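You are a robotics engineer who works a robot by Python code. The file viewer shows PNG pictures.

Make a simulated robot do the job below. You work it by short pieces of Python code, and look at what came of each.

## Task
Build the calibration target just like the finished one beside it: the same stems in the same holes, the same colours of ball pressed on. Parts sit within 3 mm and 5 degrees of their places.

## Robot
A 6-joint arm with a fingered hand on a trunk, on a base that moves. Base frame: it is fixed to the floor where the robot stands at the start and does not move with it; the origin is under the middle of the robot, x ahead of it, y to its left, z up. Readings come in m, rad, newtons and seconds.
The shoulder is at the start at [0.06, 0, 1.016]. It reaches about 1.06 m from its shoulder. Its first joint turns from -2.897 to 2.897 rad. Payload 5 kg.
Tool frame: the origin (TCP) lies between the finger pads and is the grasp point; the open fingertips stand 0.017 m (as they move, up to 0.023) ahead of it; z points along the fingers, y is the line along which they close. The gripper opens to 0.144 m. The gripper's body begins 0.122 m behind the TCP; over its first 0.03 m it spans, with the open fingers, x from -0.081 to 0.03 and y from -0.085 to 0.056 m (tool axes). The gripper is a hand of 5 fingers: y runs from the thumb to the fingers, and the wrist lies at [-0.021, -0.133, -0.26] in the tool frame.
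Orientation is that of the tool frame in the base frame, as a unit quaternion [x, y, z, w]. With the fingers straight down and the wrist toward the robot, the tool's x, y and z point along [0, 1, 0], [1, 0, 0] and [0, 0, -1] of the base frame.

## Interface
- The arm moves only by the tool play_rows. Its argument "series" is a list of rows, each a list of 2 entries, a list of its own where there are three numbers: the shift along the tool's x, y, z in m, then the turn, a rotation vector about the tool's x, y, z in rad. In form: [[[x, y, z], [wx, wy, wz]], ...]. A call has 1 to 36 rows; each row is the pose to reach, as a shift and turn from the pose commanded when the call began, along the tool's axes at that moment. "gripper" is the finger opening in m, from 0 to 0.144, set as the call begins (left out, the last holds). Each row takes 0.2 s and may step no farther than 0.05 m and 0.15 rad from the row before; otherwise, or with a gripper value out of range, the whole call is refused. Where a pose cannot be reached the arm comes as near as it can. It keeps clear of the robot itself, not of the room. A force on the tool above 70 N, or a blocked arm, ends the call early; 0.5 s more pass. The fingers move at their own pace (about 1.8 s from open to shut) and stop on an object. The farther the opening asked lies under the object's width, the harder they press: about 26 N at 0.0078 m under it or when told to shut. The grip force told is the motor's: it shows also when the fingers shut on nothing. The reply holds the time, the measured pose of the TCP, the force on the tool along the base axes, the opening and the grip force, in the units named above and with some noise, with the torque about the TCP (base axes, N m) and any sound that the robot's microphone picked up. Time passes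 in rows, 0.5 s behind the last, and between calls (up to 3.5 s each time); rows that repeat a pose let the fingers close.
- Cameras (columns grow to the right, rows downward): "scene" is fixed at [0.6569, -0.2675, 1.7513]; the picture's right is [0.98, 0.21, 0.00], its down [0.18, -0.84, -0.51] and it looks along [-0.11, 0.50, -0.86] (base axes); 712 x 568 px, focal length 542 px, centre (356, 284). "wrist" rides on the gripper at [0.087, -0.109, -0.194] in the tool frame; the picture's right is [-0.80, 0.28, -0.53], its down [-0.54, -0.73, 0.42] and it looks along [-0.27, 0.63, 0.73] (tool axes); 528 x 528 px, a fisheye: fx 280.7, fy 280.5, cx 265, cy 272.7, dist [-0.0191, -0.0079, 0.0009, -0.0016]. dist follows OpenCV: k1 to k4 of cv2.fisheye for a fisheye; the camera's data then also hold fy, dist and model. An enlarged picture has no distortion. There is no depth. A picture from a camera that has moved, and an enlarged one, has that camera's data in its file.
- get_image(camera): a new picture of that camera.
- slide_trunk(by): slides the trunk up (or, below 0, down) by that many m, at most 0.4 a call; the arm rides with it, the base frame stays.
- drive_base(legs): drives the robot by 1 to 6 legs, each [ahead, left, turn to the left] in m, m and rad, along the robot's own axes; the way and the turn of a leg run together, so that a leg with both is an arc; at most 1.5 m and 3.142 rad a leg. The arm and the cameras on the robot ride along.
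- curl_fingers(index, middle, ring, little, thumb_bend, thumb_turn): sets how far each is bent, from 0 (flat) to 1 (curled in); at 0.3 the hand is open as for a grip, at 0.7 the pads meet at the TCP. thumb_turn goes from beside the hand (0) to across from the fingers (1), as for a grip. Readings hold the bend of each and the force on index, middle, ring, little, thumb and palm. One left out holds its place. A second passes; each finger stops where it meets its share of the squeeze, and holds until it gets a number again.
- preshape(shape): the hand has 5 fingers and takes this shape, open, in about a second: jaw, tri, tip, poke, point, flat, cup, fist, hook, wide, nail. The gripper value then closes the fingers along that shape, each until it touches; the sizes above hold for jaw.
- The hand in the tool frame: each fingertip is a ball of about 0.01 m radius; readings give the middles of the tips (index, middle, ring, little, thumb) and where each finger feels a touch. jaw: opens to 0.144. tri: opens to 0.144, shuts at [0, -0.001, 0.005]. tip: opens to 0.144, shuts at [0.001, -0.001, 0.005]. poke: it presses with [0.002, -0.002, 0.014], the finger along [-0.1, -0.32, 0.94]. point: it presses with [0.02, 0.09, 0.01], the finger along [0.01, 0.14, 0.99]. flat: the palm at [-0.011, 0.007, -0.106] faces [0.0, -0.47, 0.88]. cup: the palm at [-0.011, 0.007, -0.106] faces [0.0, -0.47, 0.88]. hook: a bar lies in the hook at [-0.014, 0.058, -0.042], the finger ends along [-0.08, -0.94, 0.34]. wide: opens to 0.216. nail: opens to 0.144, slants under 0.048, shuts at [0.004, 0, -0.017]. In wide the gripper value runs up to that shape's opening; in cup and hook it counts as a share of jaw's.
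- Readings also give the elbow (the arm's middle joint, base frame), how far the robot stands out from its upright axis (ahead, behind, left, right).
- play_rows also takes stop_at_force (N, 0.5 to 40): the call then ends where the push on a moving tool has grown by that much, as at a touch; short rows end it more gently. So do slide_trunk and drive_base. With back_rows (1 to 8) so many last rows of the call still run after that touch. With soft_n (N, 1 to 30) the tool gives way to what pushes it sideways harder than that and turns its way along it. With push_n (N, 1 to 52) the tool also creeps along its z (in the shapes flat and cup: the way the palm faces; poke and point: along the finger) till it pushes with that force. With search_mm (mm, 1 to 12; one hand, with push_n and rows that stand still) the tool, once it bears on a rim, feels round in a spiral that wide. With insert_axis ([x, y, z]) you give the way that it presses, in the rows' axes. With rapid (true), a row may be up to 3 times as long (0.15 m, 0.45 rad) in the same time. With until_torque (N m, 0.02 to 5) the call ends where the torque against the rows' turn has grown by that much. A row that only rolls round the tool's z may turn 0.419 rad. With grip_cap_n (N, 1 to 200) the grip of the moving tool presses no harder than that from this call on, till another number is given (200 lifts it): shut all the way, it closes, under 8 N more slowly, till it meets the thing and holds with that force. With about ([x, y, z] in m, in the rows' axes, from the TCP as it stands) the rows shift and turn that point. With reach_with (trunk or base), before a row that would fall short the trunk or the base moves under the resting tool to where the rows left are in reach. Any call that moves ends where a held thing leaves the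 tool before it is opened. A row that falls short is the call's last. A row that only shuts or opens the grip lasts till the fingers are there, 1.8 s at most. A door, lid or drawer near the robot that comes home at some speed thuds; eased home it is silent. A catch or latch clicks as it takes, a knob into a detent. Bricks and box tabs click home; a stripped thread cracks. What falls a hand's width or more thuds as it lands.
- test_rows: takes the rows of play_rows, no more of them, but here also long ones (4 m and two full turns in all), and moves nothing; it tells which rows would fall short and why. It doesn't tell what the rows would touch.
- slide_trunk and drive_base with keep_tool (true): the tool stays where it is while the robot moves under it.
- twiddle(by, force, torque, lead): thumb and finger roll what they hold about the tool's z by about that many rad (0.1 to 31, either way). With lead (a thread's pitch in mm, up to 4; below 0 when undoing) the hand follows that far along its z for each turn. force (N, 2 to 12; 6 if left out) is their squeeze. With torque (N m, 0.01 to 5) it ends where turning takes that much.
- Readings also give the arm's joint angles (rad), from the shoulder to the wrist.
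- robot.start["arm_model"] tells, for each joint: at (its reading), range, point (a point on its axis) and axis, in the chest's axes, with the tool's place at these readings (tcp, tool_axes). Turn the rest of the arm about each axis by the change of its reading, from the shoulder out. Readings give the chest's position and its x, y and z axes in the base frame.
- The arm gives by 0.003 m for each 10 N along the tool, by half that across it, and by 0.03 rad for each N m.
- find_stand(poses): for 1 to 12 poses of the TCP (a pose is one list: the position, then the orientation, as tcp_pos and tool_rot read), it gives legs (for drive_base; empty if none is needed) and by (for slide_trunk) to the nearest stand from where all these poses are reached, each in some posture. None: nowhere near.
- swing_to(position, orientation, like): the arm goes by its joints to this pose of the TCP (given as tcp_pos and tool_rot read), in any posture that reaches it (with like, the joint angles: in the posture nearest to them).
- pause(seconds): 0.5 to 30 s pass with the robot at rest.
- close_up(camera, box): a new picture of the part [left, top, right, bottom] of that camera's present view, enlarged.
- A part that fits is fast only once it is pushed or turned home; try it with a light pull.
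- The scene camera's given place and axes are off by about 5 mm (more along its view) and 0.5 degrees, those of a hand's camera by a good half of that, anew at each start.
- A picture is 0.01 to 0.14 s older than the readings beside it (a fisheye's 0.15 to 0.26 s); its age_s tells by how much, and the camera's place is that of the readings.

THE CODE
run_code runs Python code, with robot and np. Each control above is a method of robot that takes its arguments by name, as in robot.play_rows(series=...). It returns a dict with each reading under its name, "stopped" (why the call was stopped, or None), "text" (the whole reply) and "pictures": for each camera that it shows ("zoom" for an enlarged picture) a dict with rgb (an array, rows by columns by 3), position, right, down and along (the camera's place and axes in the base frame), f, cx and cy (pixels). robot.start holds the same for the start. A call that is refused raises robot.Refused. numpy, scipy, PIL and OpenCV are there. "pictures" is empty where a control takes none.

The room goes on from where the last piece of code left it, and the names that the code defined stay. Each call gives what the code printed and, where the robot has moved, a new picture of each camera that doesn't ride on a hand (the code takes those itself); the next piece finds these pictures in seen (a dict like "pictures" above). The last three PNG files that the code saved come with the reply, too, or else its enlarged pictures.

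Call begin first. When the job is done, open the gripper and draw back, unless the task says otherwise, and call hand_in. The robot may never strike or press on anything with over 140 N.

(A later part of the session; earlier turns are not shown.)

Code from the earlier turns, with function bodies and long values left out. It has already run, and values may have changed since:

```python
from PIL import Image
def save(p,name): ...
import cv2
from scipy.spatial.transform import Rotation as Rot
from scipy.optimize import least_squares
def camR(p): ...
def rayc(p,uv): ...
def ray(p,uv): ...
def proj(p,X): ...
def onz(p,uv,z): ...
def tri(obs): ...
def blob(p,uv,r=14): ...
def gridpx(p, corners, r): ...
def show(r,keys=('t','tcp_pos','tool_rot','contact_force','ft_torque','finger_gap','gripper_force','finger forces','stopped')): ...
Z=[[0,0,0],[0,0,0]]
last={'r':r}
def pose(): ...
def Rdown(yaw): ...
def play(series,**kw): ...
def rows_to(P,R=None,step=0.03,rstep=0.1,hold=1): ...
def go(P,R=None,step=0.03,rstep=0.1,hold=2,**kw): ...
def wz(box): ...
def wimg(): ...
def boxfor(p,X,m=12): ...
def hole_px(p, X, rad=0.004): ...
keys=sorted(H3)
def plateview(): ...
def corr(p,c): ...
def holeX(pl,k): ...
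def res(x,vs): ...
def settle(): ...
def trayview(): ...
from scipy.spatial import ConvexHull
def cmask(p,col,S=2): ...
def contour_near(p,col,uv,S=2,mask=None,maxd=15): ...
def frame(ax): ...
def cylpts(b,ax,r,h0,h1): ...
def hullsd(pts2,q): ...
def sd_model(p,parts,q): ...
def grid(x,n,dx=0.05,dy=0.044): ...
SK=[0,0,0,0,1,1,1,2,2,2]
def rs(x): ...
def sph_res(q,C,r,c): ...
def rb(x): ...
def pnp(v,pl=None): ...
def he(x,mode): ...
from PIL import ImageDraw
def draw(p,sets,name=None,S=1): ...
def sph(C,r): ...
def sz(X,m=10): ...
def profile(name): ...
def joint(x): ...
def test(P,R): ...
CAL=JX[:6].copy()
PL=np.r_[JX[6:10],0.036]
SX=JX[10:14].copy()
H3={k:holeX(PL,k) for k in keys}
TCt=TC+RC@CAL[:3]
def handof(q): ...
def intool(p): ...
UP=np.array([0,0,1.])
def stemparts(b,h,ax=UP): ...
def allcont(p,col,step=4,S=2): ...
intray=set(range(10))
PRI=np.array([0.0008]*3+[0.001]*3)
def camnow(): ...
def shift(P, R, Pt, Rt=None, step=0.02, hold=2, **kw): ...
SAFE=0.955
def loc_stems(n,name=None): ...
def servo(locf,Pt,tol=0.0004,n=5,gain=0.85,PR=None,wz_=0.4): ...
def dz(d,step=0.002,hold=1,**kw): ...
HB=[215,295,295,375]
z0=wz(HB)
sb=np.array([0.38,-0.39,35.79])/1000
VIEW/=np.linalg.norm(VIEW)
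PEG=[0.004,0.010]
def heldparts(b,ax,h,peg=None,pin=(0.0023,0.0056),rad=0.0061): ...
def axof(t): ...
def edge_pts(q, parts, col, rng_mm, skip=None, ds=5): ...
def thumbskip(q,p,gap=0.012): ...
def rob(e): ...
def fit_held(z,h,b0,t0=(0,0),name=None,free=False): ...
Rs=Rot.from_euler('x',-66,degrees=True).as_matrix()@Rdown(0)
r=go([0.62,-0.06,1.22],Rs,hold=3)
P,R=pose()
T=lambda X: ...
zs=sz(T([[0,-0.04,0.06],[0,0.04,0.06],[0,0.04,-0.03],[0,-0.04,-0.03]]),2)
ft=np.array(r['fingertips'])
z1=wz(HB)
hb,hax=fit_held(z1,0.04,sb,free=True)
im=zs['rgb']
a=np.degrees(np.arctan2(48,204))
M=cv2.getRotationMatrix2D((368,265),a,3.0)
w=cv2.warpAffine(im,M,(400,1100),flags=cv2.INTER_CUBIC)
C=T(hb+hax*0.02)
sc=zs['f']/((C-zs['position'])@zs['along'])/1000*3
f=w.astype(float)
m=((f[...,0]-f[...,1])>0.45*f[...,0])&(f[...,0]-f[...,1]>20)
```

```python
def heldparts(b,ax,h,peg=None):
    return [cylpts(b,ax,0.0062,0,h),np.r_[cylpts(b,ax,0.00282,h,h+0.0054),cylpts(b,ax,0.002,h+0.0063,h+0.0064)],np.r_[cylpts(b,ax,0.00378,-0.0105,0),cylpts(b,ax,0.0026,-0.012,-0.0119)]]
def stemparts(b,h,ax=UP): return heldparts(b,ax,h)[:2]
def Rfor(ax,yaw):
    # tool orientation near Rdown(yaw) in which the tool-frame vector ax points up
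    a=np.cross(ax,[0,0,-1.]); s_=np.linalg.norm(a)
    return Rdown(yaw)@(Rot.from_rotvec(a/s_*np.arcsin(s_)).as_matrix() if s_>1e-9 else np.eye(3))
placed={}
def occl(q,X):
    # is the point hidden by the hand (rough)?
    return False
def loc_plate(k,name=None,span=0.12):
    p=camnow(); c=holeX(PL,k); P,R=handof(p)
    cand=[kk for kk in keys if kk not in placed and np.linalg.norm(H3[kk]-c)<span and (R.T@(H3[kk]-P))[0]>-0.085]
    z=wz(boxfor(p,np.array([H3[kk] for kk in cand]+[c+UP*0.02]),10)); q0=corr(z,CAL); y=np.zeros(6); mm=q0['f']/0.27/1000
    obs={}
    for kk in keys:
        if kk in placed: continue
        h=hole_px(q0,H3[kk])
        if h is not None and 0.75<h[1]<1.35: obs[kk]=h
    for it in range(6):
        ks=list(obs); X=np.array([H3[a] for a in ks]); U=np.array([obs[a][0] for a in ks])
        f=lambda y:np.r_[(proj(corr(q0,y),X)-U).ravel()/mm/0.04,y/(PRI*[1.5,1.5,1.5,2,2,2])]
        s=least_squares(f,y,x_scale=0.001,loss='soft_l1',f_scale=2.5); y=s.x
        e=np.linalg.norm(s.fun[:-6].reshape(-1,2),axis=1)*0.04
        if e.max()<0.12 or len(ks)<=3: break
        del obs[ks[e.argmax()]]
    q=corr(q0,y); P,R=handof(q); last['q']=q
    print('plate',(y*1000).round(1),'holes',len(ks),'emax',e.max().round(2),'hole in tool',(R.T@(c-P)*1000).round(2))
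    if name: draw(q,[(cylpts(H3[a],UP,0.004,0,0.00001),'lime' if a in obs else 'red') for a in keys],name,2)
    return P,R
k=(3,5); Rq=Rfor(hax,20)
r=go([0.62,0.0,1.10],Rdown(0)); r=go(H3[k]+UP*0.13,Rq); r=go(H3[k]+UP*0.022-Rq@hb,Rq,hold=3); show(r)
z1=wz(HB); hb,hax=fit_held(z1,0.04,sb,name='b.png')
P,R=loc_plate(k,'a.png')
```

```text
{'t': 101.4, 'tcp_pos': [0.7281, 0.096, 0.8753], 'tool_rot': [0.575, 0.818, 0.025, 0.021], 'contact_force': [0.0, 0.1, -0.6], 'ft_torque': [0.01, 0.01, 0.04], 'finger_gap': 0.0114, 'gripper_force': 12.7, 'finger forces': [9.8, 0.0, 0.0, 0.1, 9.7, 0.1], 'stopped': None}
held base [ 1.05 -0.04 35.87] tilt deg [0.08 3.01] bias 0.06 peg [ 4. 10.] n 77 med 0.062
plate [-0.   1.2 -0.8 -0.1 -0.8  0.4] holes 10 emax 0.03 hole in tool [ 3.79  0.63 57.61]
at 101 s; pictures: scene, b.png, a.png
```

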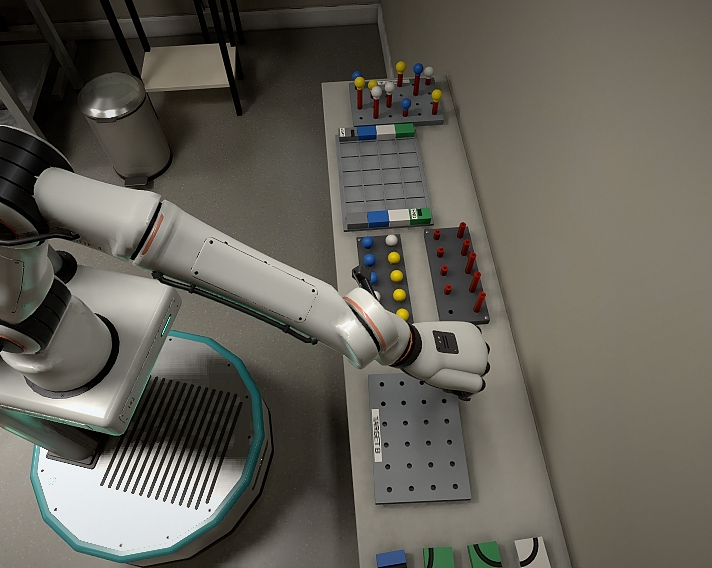

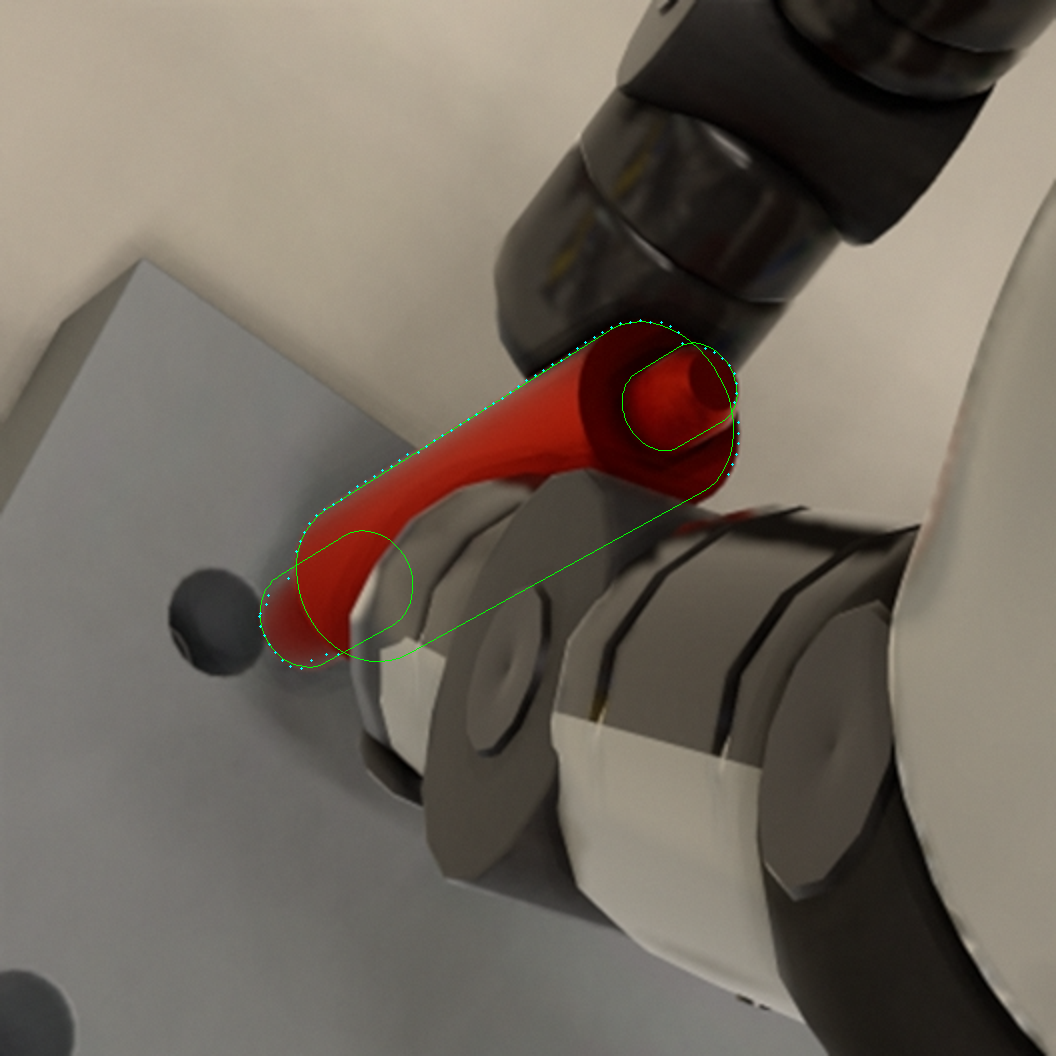

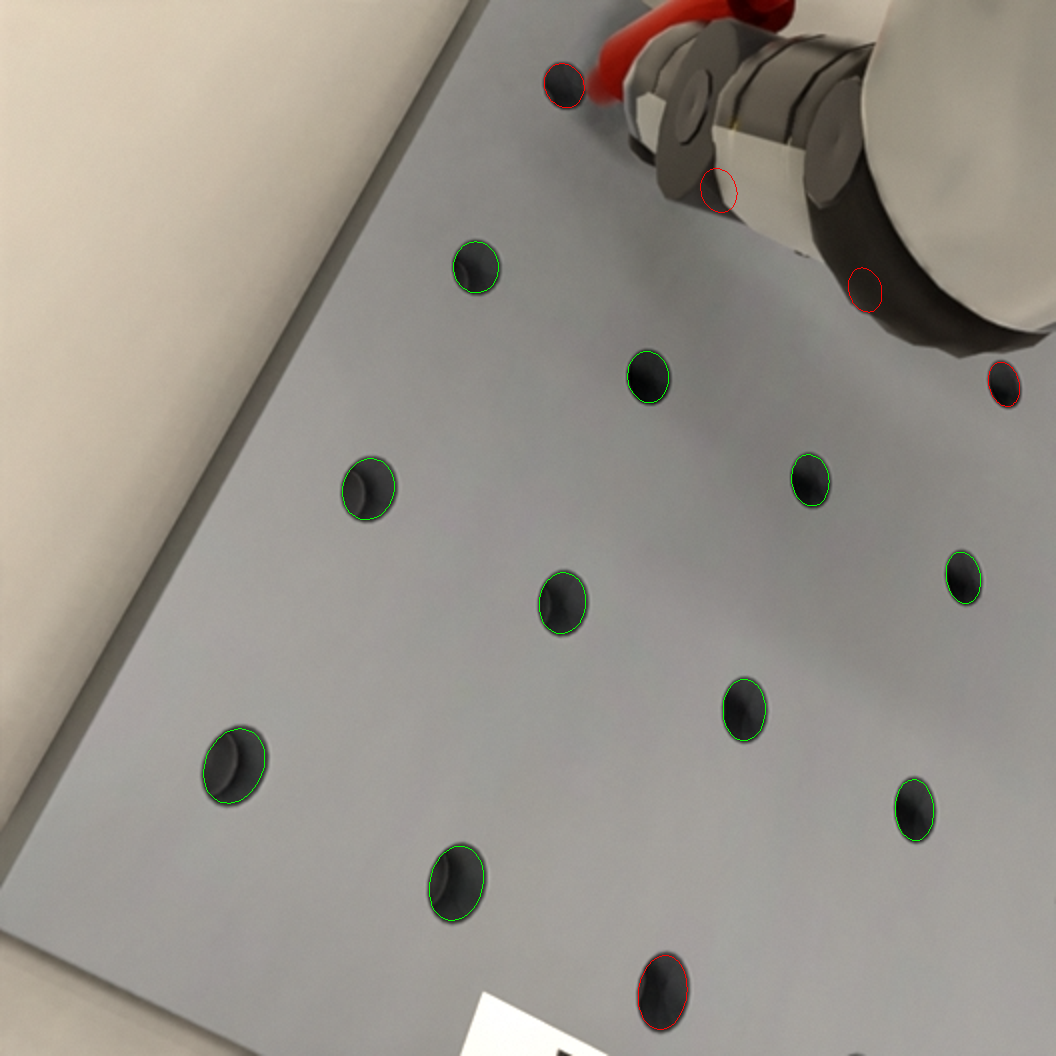

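```python
def servo_pt(locf,ptool,Xt,tol=0.0004,n=7,gain=0.8,PR=None,zw=0.3):
    for i in range(n+1):
        P,R=PR if (i==0 and PR is not None) else locf()
        e=Xt-(P+R@ptool); print('   err',(e*1000).round(2))
        if (np.hypot(e[0],e[1])<tol and abs(e[2])*zw<tol) or i==n: return P,R
        g=1.0 if np.linalg.norm(e)>0.003 else gain
        shift(P,R,P+g*e,hold=2)
def down(R,d,step=0.001,hold=0,**kw):
    v=-R.T@UP*d; n=max(1,int(np.ceil(abs(d)/step)))
    return play([[v*(i+1)/n,[0,0,0]] for i in range(n)]+[[v,[0,0,0]]]*hold,**kw)
tip=hb-hax*0.012
P,R=servo_pt(lambda:loc_plate(k),tip,H3[k]+UP*0.003,PR=(P,R)); print('lean',np.degrees(R@hax)[:2])
r=down(R,0.017,stop_at_force=3); show(r); r=settle(); print(r['mean force'])
P,R=loc_plate(k); print('tip rel hole',(P+R@tip-H3[k])*1000)
z1=wz(HB); draw(intool(z1),[(X,'lime') for X in heldparts(hb,hax,0.04)],'a.png',2)
```

```text
err [ 0.88  3.21 -6.66]
plate [-0.9  1.3 -1.7 -0.   0.3 -0.3] holes 10 emax 0.03 hole in tool [ 0.85 -0.5  51.46]
   err [ 0.44 -0.05 -0.59]
plate [-0.7  0.6 -0.9 -0.1 -0.2  0.3] holes 10 emax 0.04 hole in tool [ 0.66 -1.49 51.34]
   err [-0.42 -0.57 -0.54]
plate [-0.9  1.7 -0.5  1.1 -0.6  0. ] holes 10 emax 0.04 hole in tool [ 0.37 -0.36 50.26]
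   err [ 0.67 -0.47  0.63]
plate [-1.1  0.7 -0.  -0.1 -2.   1.5] holes 10 emax 0.04 hole in tool [ 1.12 -1.32 50.06]
   err [-0.5  -0.09  0.75]
plate [-1.6 -0.5 -0.9  1.4  0.7 -0. ] holes 10 emax 0.03 hole in tool [ 0.63 -0.47 51.2 ]
   err [ 0.53 -0.24 -0.33]
plate [-1.2  0.2 -1.2 -1.  -0.8  0.7] holes 10 emax 0.04 hole in tool [ 1.23 -1.31 51.07]
   err [-0.47  0.03 -0.26]
plate [-1.8  0.9 -1.9  0.1 -0.3 -0.4] holes 10 emax 0.04 hole in tool [ 0.82 -0.26 51.16]
   err [ 0.67 -0.01 -0.28]
lean [-0.8103  0.1166]
STOPPED: stopped in row 17: the force on the tool changed by as much as was asked; the commanded pose now lies on the row's line, as far along as the tool got
{'t': 110.9, 'tcp_pos': [0.727, 0.1008, 0.8533], 'tool_rot': [0.574, 0.818, 0.024, 0.021], 'contact_force': [1.1, 0.2, 1.6], 'ft_torque': [0.0, -0.03, 0.0], 'finger_gap': 0.0114, 'gripper_force': 11.8, 'finger forces': [10.2, 0.1, 0.0, 0.1, 9.8, 0.0], 'stopped': "stopped in row 17: the force on the tool changed by as much as was asked; the commanded pose now lies on the row's line, as far along as the tool got"}
[0.72, -0.56, 0.58]
plate [-0.7  0.9 -0.8  1.5  0.9  0.3] holes 11 emax 0.02 hole in tool [ 0.73  0.32 35.85]
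tip rel hole [ -0.2723   0.1701 -12.0481]
at 111 s; pictures: scene, a.png
```

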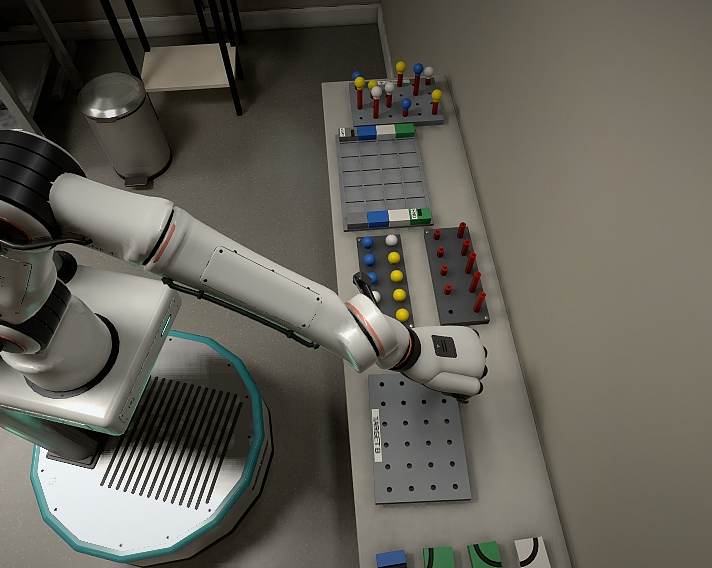

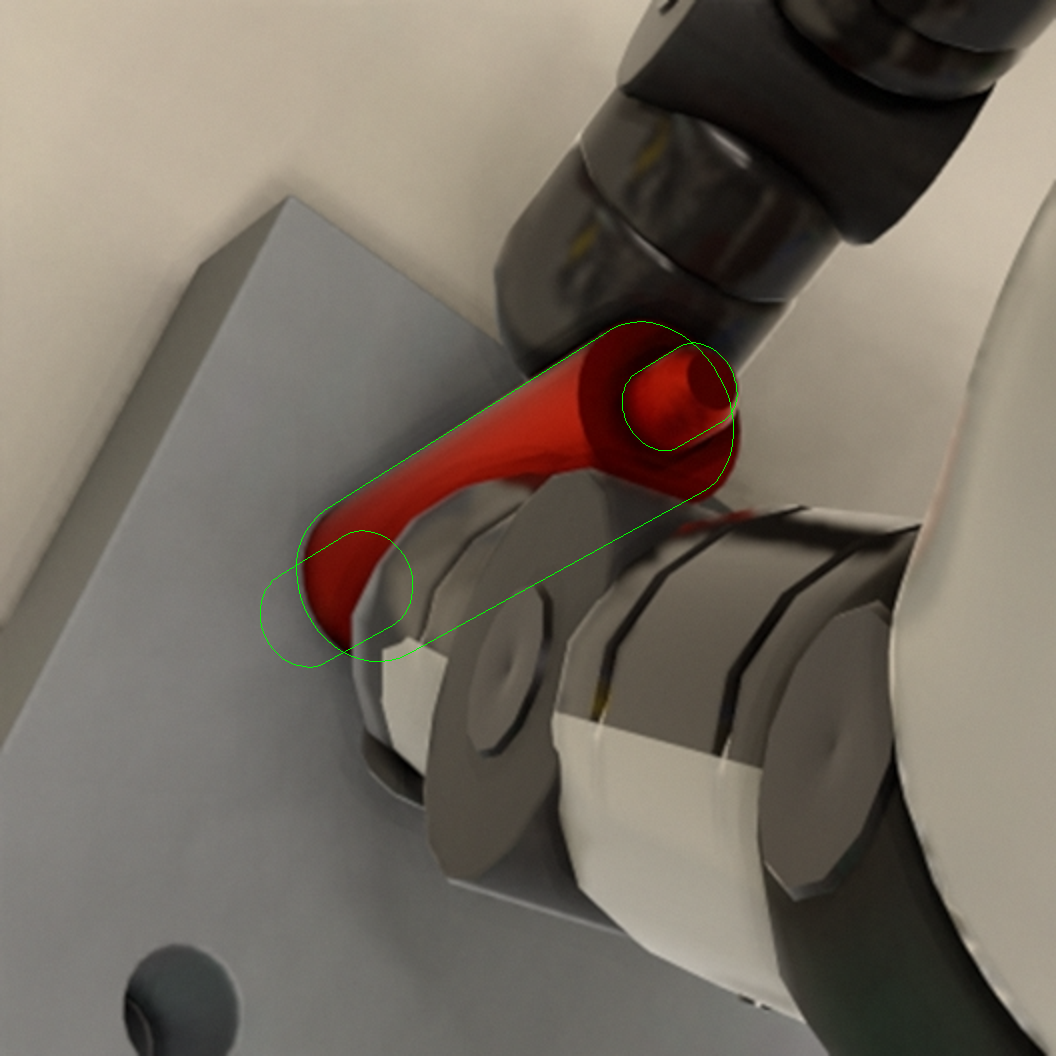

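```python
r=play([Z]*8,push_n=9); print(r['text'])
P,R=loc_plate(k); print('tip rel hole',(P+R@tip-H3[k])*1000); za=wz(HB)
r=down(R,-0.005,step=0.0005,stop_at_force=14); r=settle(); print(r['mean force'],r['tcp_pos'])
P,R=loc_plate(k); print('tip rel hole',(P+R@tip-H3[k])*1000); zb=wz(HB)
Image.fromarray(np.hstack([draw(intool(z),[(X,'lime') for X in heldparts(hb,hax,0.04)]) for z in(za,zb)])).save('a.png')
```

```text
t: 113.1
tcp_pos: [0.7275, 0.0998, 0.8524]
tool_rot: [0.574, 0.818, 0.026, 0.021]
contact_force: [0.5, 0.3, 9.6]
mean force: [0.69, 0.18, 7.48]
ft_torque: [0.03, -0.03, 0.01]
finger_gap: 0.0115
gripper_force: 11.4
shape: tip
bend: [0.68, 1.0, 1.0, 1.0, 0.67, 1.0]
finger forces: [11.6, 0.1, 0.1, 0.0, 10.8, 0.0]
fingertips: [[0.0013, 0.0135, 0.0052], [-0.0122, -0.0027, -0.0825], [-0.036, -0.0063, -0.0935], [-0.0519, -0.0085, -0.0996], [0.0002, -0.0151, 0.0039]]
touch: [[0.0006, 0.0072, 0.0054], -, -, -, [0.0003, -0.0064, 0.0035]]
joint angles: [-0.056, 0.429, 0.0, 1.794, 0.618, 0.335, -0.991]
elbow: [0.2436, 0.0102, 1.3224]
joints allow a turn about the tool's z of: [0.0, -1.745]
trunk travel left (down, up): [-0.425, 0.165]
robot x, y, heading: [-0.0003, -0.002, 0.002]
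stands out: [0.788, 0.319, 0.319, 0.319]
chest position: [0.0006, 0.0005, 1.0167]
chest axes: [[1.0, 0.0, -0.0008], [0.0, 1.0, -0.0005], [0.0008, 0.0005, 1.0]]
plate [ 0.2  0.4 -0.8 -0.1  0.  -1. ] holes 11 emax 0.01 hole in tool [ 1.31 -0.17 34.49]
tip rel hole [  0.5091  -0.1758 -13.3633]
[0.59, 0.22, 0.72] [0.7281, 0.1002, 0.8525]
plate [-0.7  1.1 -1.5  0.3  0.3  2. ] holes 11 emax 0.03 hole in tool [ 0.6   0.49 35.5 ]
tip rel hole [ -0.4535   0.2299 -12.3975]
at 116 s; pictures: scene, a.png
```

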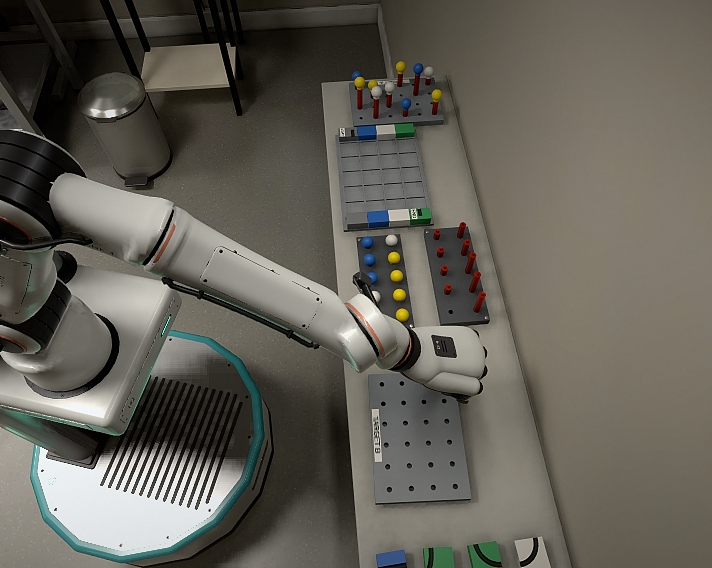

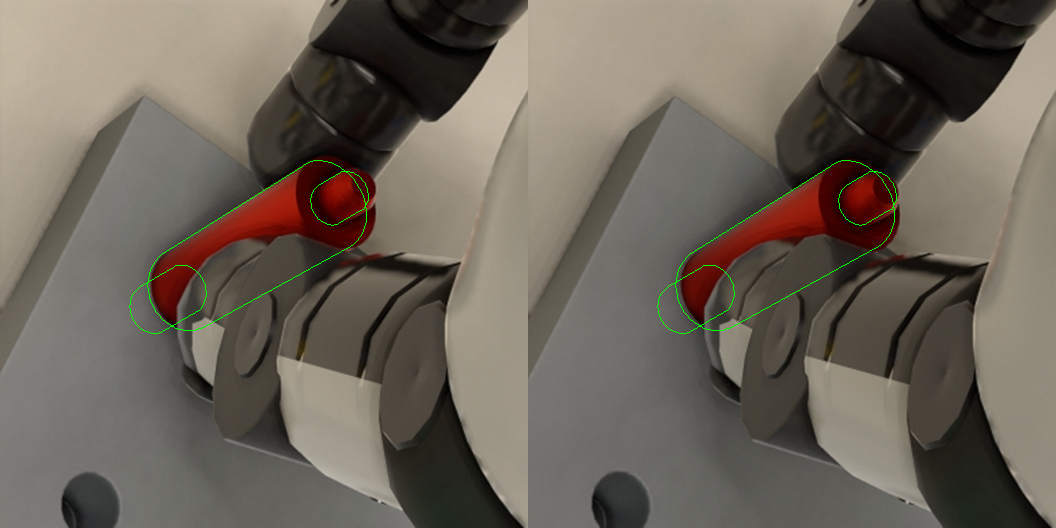

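```python
r=down(R,-0.003,step=0.0005,stop_at_force=4); r=settle(); print(r['mean force'],r['tcp_pos'])
P,R=loc_plate(k); print('tip rel hole',(P+R@tip-H3[k])*1000); zb=wz(HB)
draw(intool(zb),[(X,'lime') for X in heldparts(hb,hax,0.04)],'a.png')
```

```text
[0.72, 0.28, -0.02] [0.7263, 0.0999, 0.8558]
plate [-1.3  0.2 -0.7  0.3  1.5 -0.8] holes 11 emax 0.01 hole in tool [ 0.84  0.53 38.02]
tip rel hole [-0.5708 -0.0525 -9.8915]
at 118 s; pictures: scene, a.png
```

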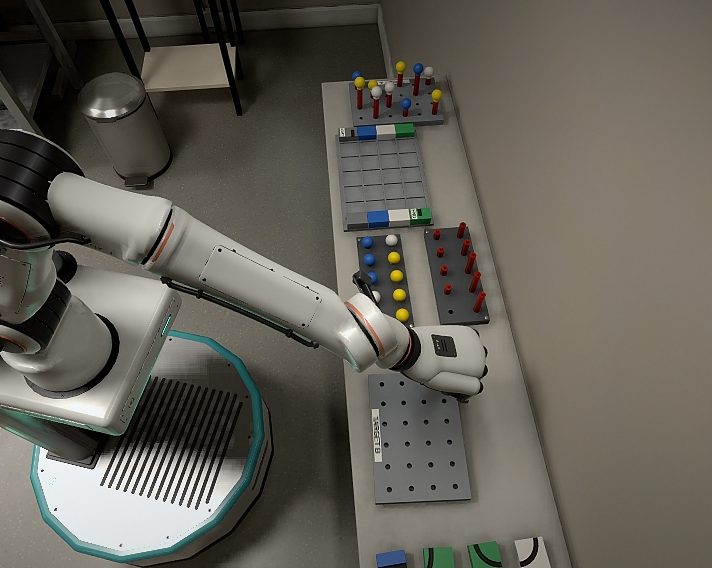

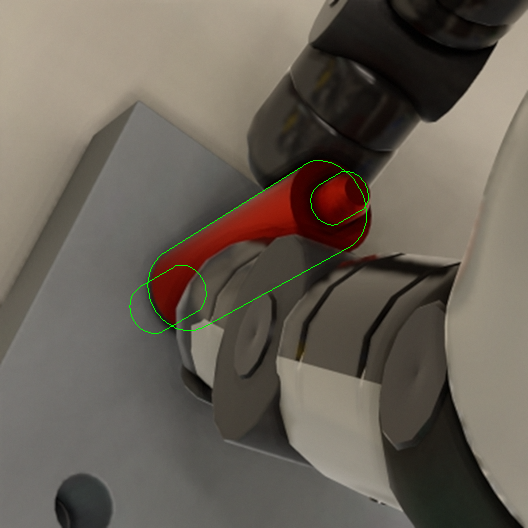

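```python
r=down(R,0.006,step=0.001,stop_at_force=3); show(r)
r=play([Z]*3,gripper=0.026); show(r)
r=down(R,-0.035,step=0.007,hold=2); placed[k]=0.04; intray.discard(4)
def check_stem(k,name=None):
    P,R=loc_plate(k); q0=last['q']; h=placed[k]
    p=camnow(); z=wz(boxfor(p,np.array([H3[k],H3[k]+UP*(h+0.007)]),18)); q=dict(z)
    for a in('position','right','down','along'): q[a]=q0[a]
    mm=q['f']/0.27/1000; x=np.zeros(4)
    mk=lambda x:stemparts(H3[k]+[x[0],x[1],0],h,np.array([x[2],x[3],1])/np.linalg.norm([x[2],x[3],1]))
    for rng in(2.5,0.7):
        c=edge_pts(q,mk(x),'r',rng)
        f=lambda x:np.r_[0.4*rob((sd_model(q,mk(x),c)/mm-0.06)/0.1),x[:2]/0.0003]
        x=least_squares(f,x,x_scale=[.001]*2+[.02]*2,max_nfev=25).x
    ax=np.array([x[2],x[3],1]); top=H3[k]+[x[0],x[1],0]+ax/np.linalg.norm(ax)*h
    print('stem',k,'base off',(x[:2]*1000).round(2),'lean deg',np.degrees(x[2:]).round(2),'top off',((top-H3[k])*1000).round(2),'n',len(c))
    if name: draw(q,[(X,'lime') for X in mk(x)],name)
    return top,ax/np.linalg.norm(ax),P,R
_=check_stem(k,'a.png')
```

```text
STOPPED: stopped in row 6: the force on the tool changed by as much as was asked; the commanded pose now lies on the row's line, as far along as the tool got
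{'t': 119.7, 'tcp_pos': [0.7274, 0.1007, 0.853], 'tool_rot': [0.575, 0.818, 0.025, 0.02], 'contact_force': [0.7, 0.4, 1.0], 'ft_torque': [0.01, -0.03, 0.03], 'finger_gap': 0.0114, 'gripper_force': 11.9, 'finger forces': [10.3, 0.1, 0.1, 0.0, 9.8, 0.0], 'stopped': "stopped in row 6: the force on the tool changed by as much as was asked; the commanded pose now lies on the row's line, as far along as the tool got"}
{'t': 121.5, 'tcp_pos': [0.7273, 0.1008, 0.8527], 'tool_rot': [0.575, 0.818, 0.025, 0.02], 'contact_force': [-0.8, 0.0, 0.1], 'ft_torque': [-0.01, 0.01, 0.02], 'finger_gap': 0.029, 'gripper_force': 0.1, 'finger forces': [0.0, 0.1, 0.0, 0.0, 0.0, 0.1], 'stopped': None}
plate [-0.9  0.8 -0.7  0.9  0.6 -0.6] holes 10 emax 0.02 hole in tool [ 1.22 -2.04 68.96]
stem (3, 5) base off [-0.34 -0.11] lean deg [0.51 0.11] top off [ 0.01 -0.04 40.  ] n 95
at 123 s; pictures: scene, a.png
```

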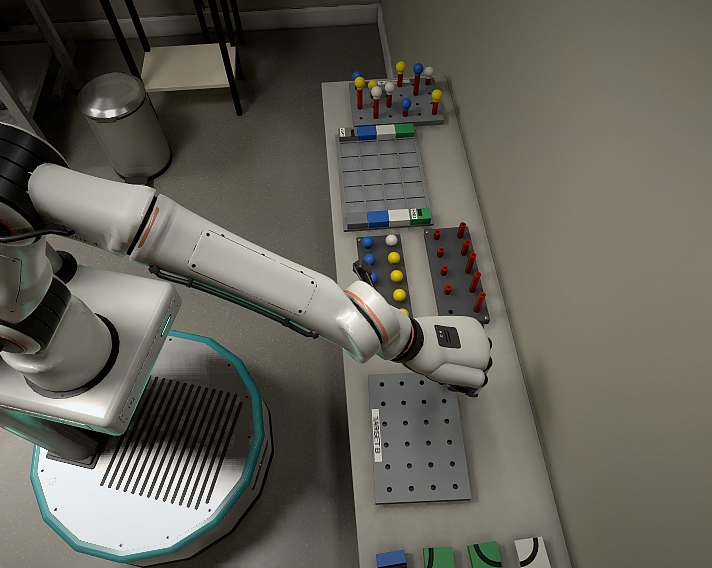

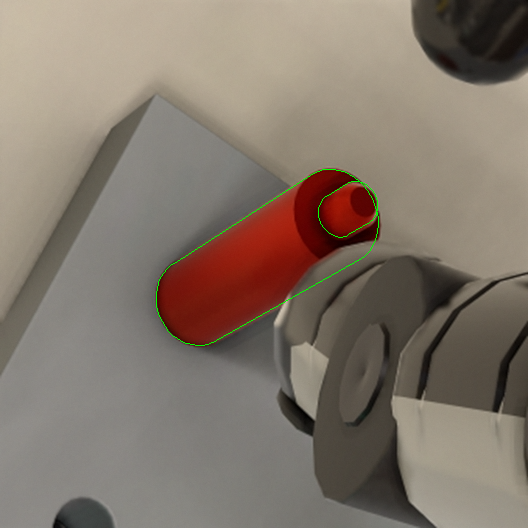

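```python
LAY={(0,0):(0.02,'b'),(0,3):(0.04,'y'),(0,5):(0.02,'w'),(1,1):(0.02,'y'),(1,4):(0.06,'b'),(2,0):(0.06,'y'),(2,2):(0.04,'w'),(3,1):(0.06,'w'),(3,3):(0.02,'b'),(3,5):(0.04,'y')}
zA=robot.close_up(camera='scene',box=[335,45,465,145])['pictures']['zoom']
obsA={(3,0):(143,411),(3,2):(304,400.5),(3,4):(464,390),(2,4):(452,334.5),(1,3):(363,285.5),(1,5):(518.5,275.5)}
f=lambda x:np.r_[(proj(zA,[holeX(np.r_[x,0.036],k) for k in obsA])-np.array(list(obsA.values()))).ravel(),(x[2]-0.82)/0.01]
s=least_squares(f,[0.5,0.9,0.82,np.radians(-75)]); PA=np.r_[s.x,0.036]; print(PA,np.degrees(PA[3]),s.fun)
sets=[(cylpts(holeX(PA,k),UP,0.004,0,1e-5),'cyan') for k in keys if k not in LAY]
for k_,(h,c) in LAY.items(): sets+=[(cylpts(holeX(PA,k_),UP,0.0062,0,h),'lime'),(sph(holeX(PA,k_)+UP*(h+0.0175),0.0125),{'b':'cyan','y':'orange','w':'magenta'}[c])]
_=draw(zA,sets,'a.png',2)
```

```text
[ 0.5206  0.8109  0.8275 -1.2638  0.036 ] -72.41248767793768 [ 0.0237 -0.283   0.0887 -0.2025  0.3302 -0.0688  0.2485  0.0897 -0.3901  0.1438 -0.3169  0.355   0.7542]
at 123 s; pictures: a.png
```

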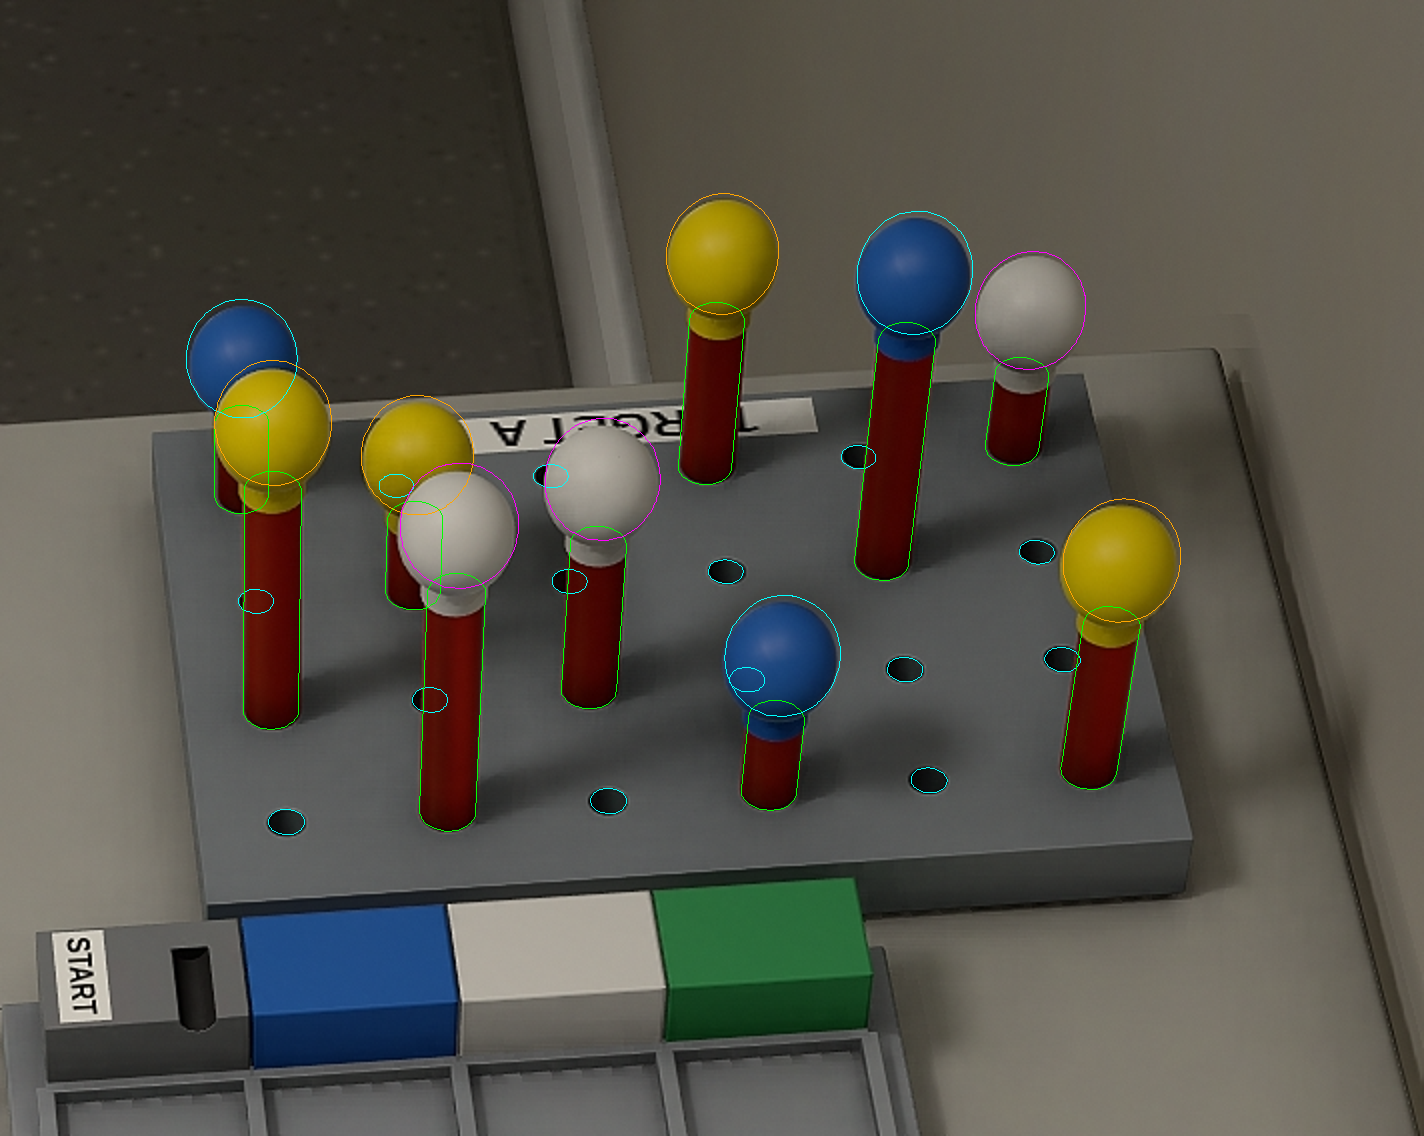

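```python
import io,contextlib
PIN=np.array([0.001,0.001,0])
def servo_pt(locf,ptool,Xt,tol=0.0006,n=6,gain=0.55,PR=None,zw=0.6):
    for i in range(n+1):
        with contextlib.redirect_stdout(io.StringIO()) as o: P,R=PR if (i==0 and PR is not None) else locf()
        e=Xt-(P+R@ptool)
        if (np.hypot(e[0],e[1])<tol and abs(e[2])*zw<tol) or i==n:
            print('  servo',i,'err',(e*1000).round(2),o.getvalue().strip()); return P,R
        g=1.0 if np.linalg.norm(e)>0.003 else (0.75 if np.linalg.norm(e)>0.0015 else gain)
        r=shift(P,R,P+g*e,hold=2,step=0.006)
        assert np.linalg.norm(r['contact_force'])<4,r['text']
def rise(z=SAFE,**kw):
    P,R=pose()
    if P[2]<z: go([P[0],P[1],z],step=0.02,hold=0,**kw)
held={}
def approach_stem(n,yaw):
    h=0.02*(1+SK[n]); b=grid(SX,n); Rp=Rdown(yaw); gz={0:0.0193,1:0.036,2:0.055}[SK[n]]
    rise(); go([b[0]-0.015,b[1]-0.005,SAFE],Rp,hold=0,gripper=0.026); go(b+UP*max(h+0.035,0.085),Rp,step=0.02,hold=2)
    L=lambda:loc_stems(n)
    P,R=L(); r=shift(P,R,b+UP*(h+0.027)-Rp@PIN,Rp,step=0.005,stop_at_force=4); assert not r['stopped']
    P,R=servo_pt(L,PIN,b+UP*(h+0.027),tol=0.0012)
    r=shift(P,R,b+UP*(gz+0.001)-R@PIN,step=0.005,stop_at_force=4); assert not r['stopped']
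    P,R=servo_pt(L,PIN,b+UP*gz,tol=0.0006)
    return P,R
def grip_stem(n,cap=12):
    h=0.02*(1+SK[n]); b=grid(SX,n)
    r=play([Z]*8,gripper=0.0,grip_cap_n=cap); print('grip',r['finger_gap'],r['finger forces'],r['mean force'],r.get('touch'))
    assert 0.009<r['finger_gap']<0.014
    P,R=loc_stems(n); sb=R.T@(b-P); z0=wz(HB)
    r=down(R,-0.016,step=0.002); r=down(R,-0.05,step=0.01); rise(); settle()
    intray.discard(n); held.update(h=h,sb=sb)
    hb,hax=fit_held(wz(HB),h,sb,name='a.png'); held.update(b=hb,ax=hax)
P,R=approach_stem(3,-40); show(last['r']); save(wz([150,230,350,430]),'b.png')
```

```text
loc [-2.9  0.4 -1.   1.5  0.4 -1.4] n 546 677 1 stem base in tool [-0.04  0.48 87.85]
  servo 0 err [ 0.31 -0.81  0.36] loc [-1.3  0.2 -1.   0.4  1.3  1.3] n 558 659 0 stem base in tool [ 0.43  1.62 46.64]
  servo 2 err [ 0.09  0.11 -0.71] loc [-0.7  0.9 -0.9  1.6  1.3 -0.2] n 566 875 1 stem base in tool [ 1.08  0.93 20.01]
{'t': 134.2, 'tcp_pos': [0.7132, 0.2857, 0.838], 'tool_rot': [0.906, 0.423, 0.002, -0.001], 'contact_force': [0.1, -0.1, -0.4], 'ft_torque': [0.01, 0.01, -0.01], 'finger_gap': 0.029, 'gripper_force': 0.2, 'finger forces': [0.1, 0.0, 0.1, 0.0, 0.0, 0.0], 'stopped': None}
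at 134 s; pictures: scene, b.png
```

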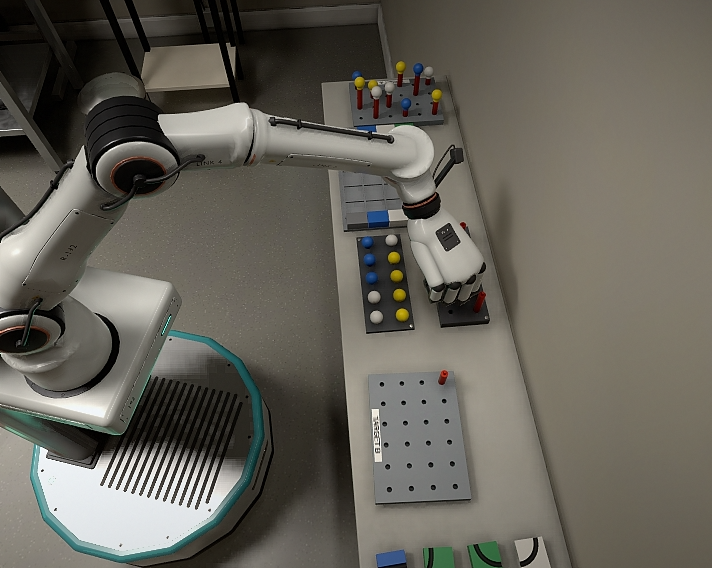

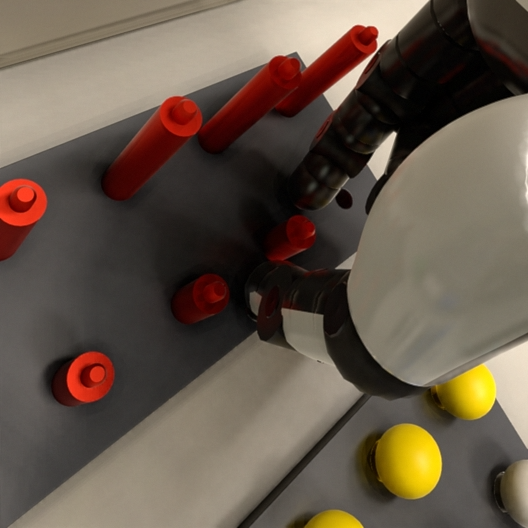

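```python
grip_stem(3); show(last['r'])
```

```text
grip 0.0108 [10.5, 0.0, 0.0, 0.0, 10.6, 0.1] [0.09, -0.1, 0.11] [[0.0011, 0.0057, 0.0052], None, None, None, [0.0006, -0.0071, 0.0041]]
loc [-0.6  0.7 -1.5  0.4  0.7 -0.2] n 531 733 0 stem base in tool [ 1.06  1.44 20.34]
held base [ 0.81  0.84 20.52] tilt deg [1.09 1.8 ] bias 0.1 peg [ 4. 10.] n 49 med 0.061
{'t': 141.9, 'tcp_pos': [0.712, 0.2871, 0.9537], 'tool_rot': [0.906, 0.423, 0.002, -0.001], 'contact_force': [0.2, 1.0, -0.1], 'ft_torque': [0.01, -0.03, 0.0], 'finger_gap': 0.0108, 'gripper_force': 12.6, 'finger forces': [10.5, 0.0, 0.0, 0.0, 10.5, 0.0], 'stopped': None}
at 142 s; pictures: scene, a.png
```

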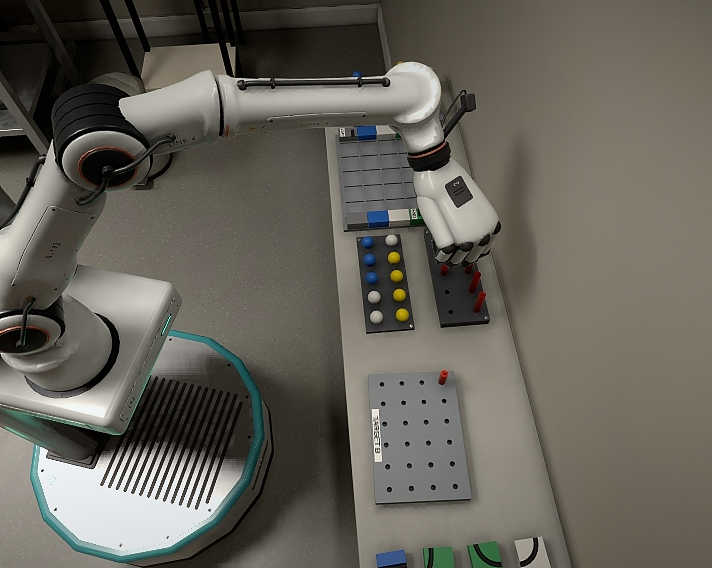

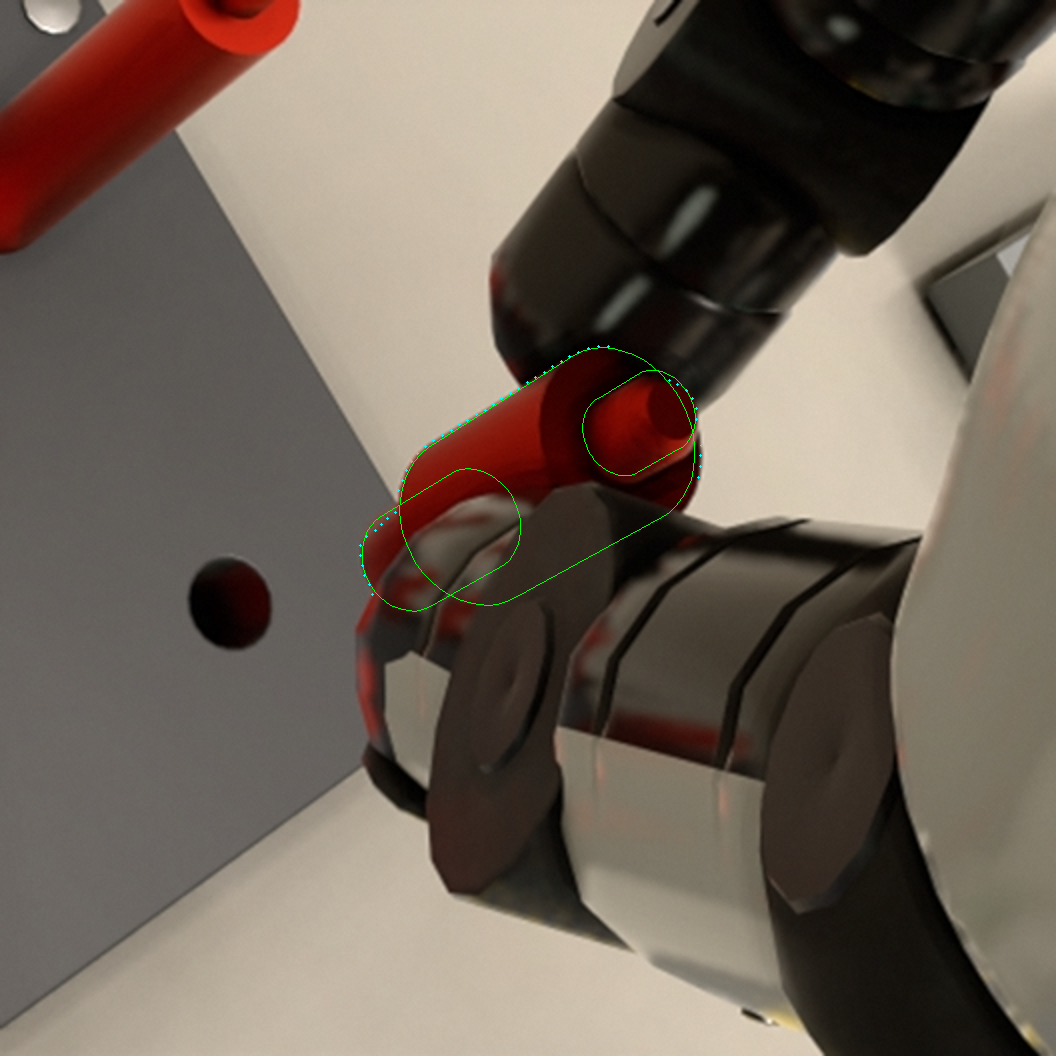

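```python
def place_stem(k,yaw):
    h,sb=held['h'],held['sb']; Rq=Rfor(held['ax'],yaw)
    X=H3[k]+UP*0.024-Rq@held['b']
    go([X[0],X[1],SAFE+(0.01 if h>0.05 else 0)],Rq,hold=0); r=go(X+UP*0.02,Rq,step=0.02,hold=0); r=go(X,Rq,step=0.005,hold=2,stop_at_force=4); assert not r['stopped']
    hb,hax=fit_held(wz(HB),h,sb,t0=held['ax'][:2],name='a.png'); held.update(b=hb,ax=hax)
    tip=hb-hax*0.012; L=lambda:loc_plate(k)
    P,R=L(); Rq=Rfor(hax,yaw); shift(P,R,H3[k]+UP*0.004-Rq@tip,Rq,step=0.004)
    P,R=servo_pt(L,tip,H3[k]+UP*0.003,tol=0.0005,zw=0.4); print('lean',np.degrees(R@hax)[:2])
    r=down(R,0.019,stop_at_force=3.5); r=settle(); print(r['mean force'])
    P,R=L(); d=(P+R@tip-H3[k])*1000; print('tip rel hole',d)
    draw(intool(wz(HB)),[(X,'lime') for X in heldparts(hb,hax,h)],'b.png')
    return d[2]<-11.0,R
def release_stem(k,R):
    r=play([Z]*3,gripper=0.026); r=down(R,-0.038,step=0.007,hold=2); placed[k]=held['h']
    check_stem(k,'c.png')
ok,R=place_stem((3,3),25)
if ok: release_stem((3,3),R)
```

```text
held base [ 0.99  0.67 20.69] tilt deg [1.43 2.8 ] bias 0.07 peg [ 4. 10.] n 52 med 0.112
plate [-0.6  0.7 -0.  -0.9  0.8  0.4] holes 17 emax 0.04 hole in tool [ 1.69  1.31 45.22]
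  servo 1 err [ 0.38 -0.14 -0.23] plate [-1.   0.1 -0.9  0.2 -1.2 -0.8] holes 17 emax 0.05 hole in tool [ 0.32  0.22 35.9 ]
lean [0.1257 0.0167]
STOPPED: stopped in row 19: the force on the tool changed by as much as was asked; the commanded pose now lies on the row's line, as far along as the tool got
[0.06, -0.16, 0.99]
plate [-1.2  1.8 -0.7 -0.9  0.8  0.2] holes 17 emax 0.05 hole in tool [ 1.01  0.66 19.89]
tip rel hole [  0.0174   0.0126 -12.8055]
plate [-1.5  0.  -1.5 -0.7  1.1 -0.4] holes 18 emax 0.04 hole in tool [ 0.16 -1.79 58.31]
stem (3, 3) base off [-0.41 -0.01] lean deg [1.45 0.22] top off [ 0.1   0.06 19.99] n 66
at 158 s; pictures: scene, a.png, b.png, c.png
```

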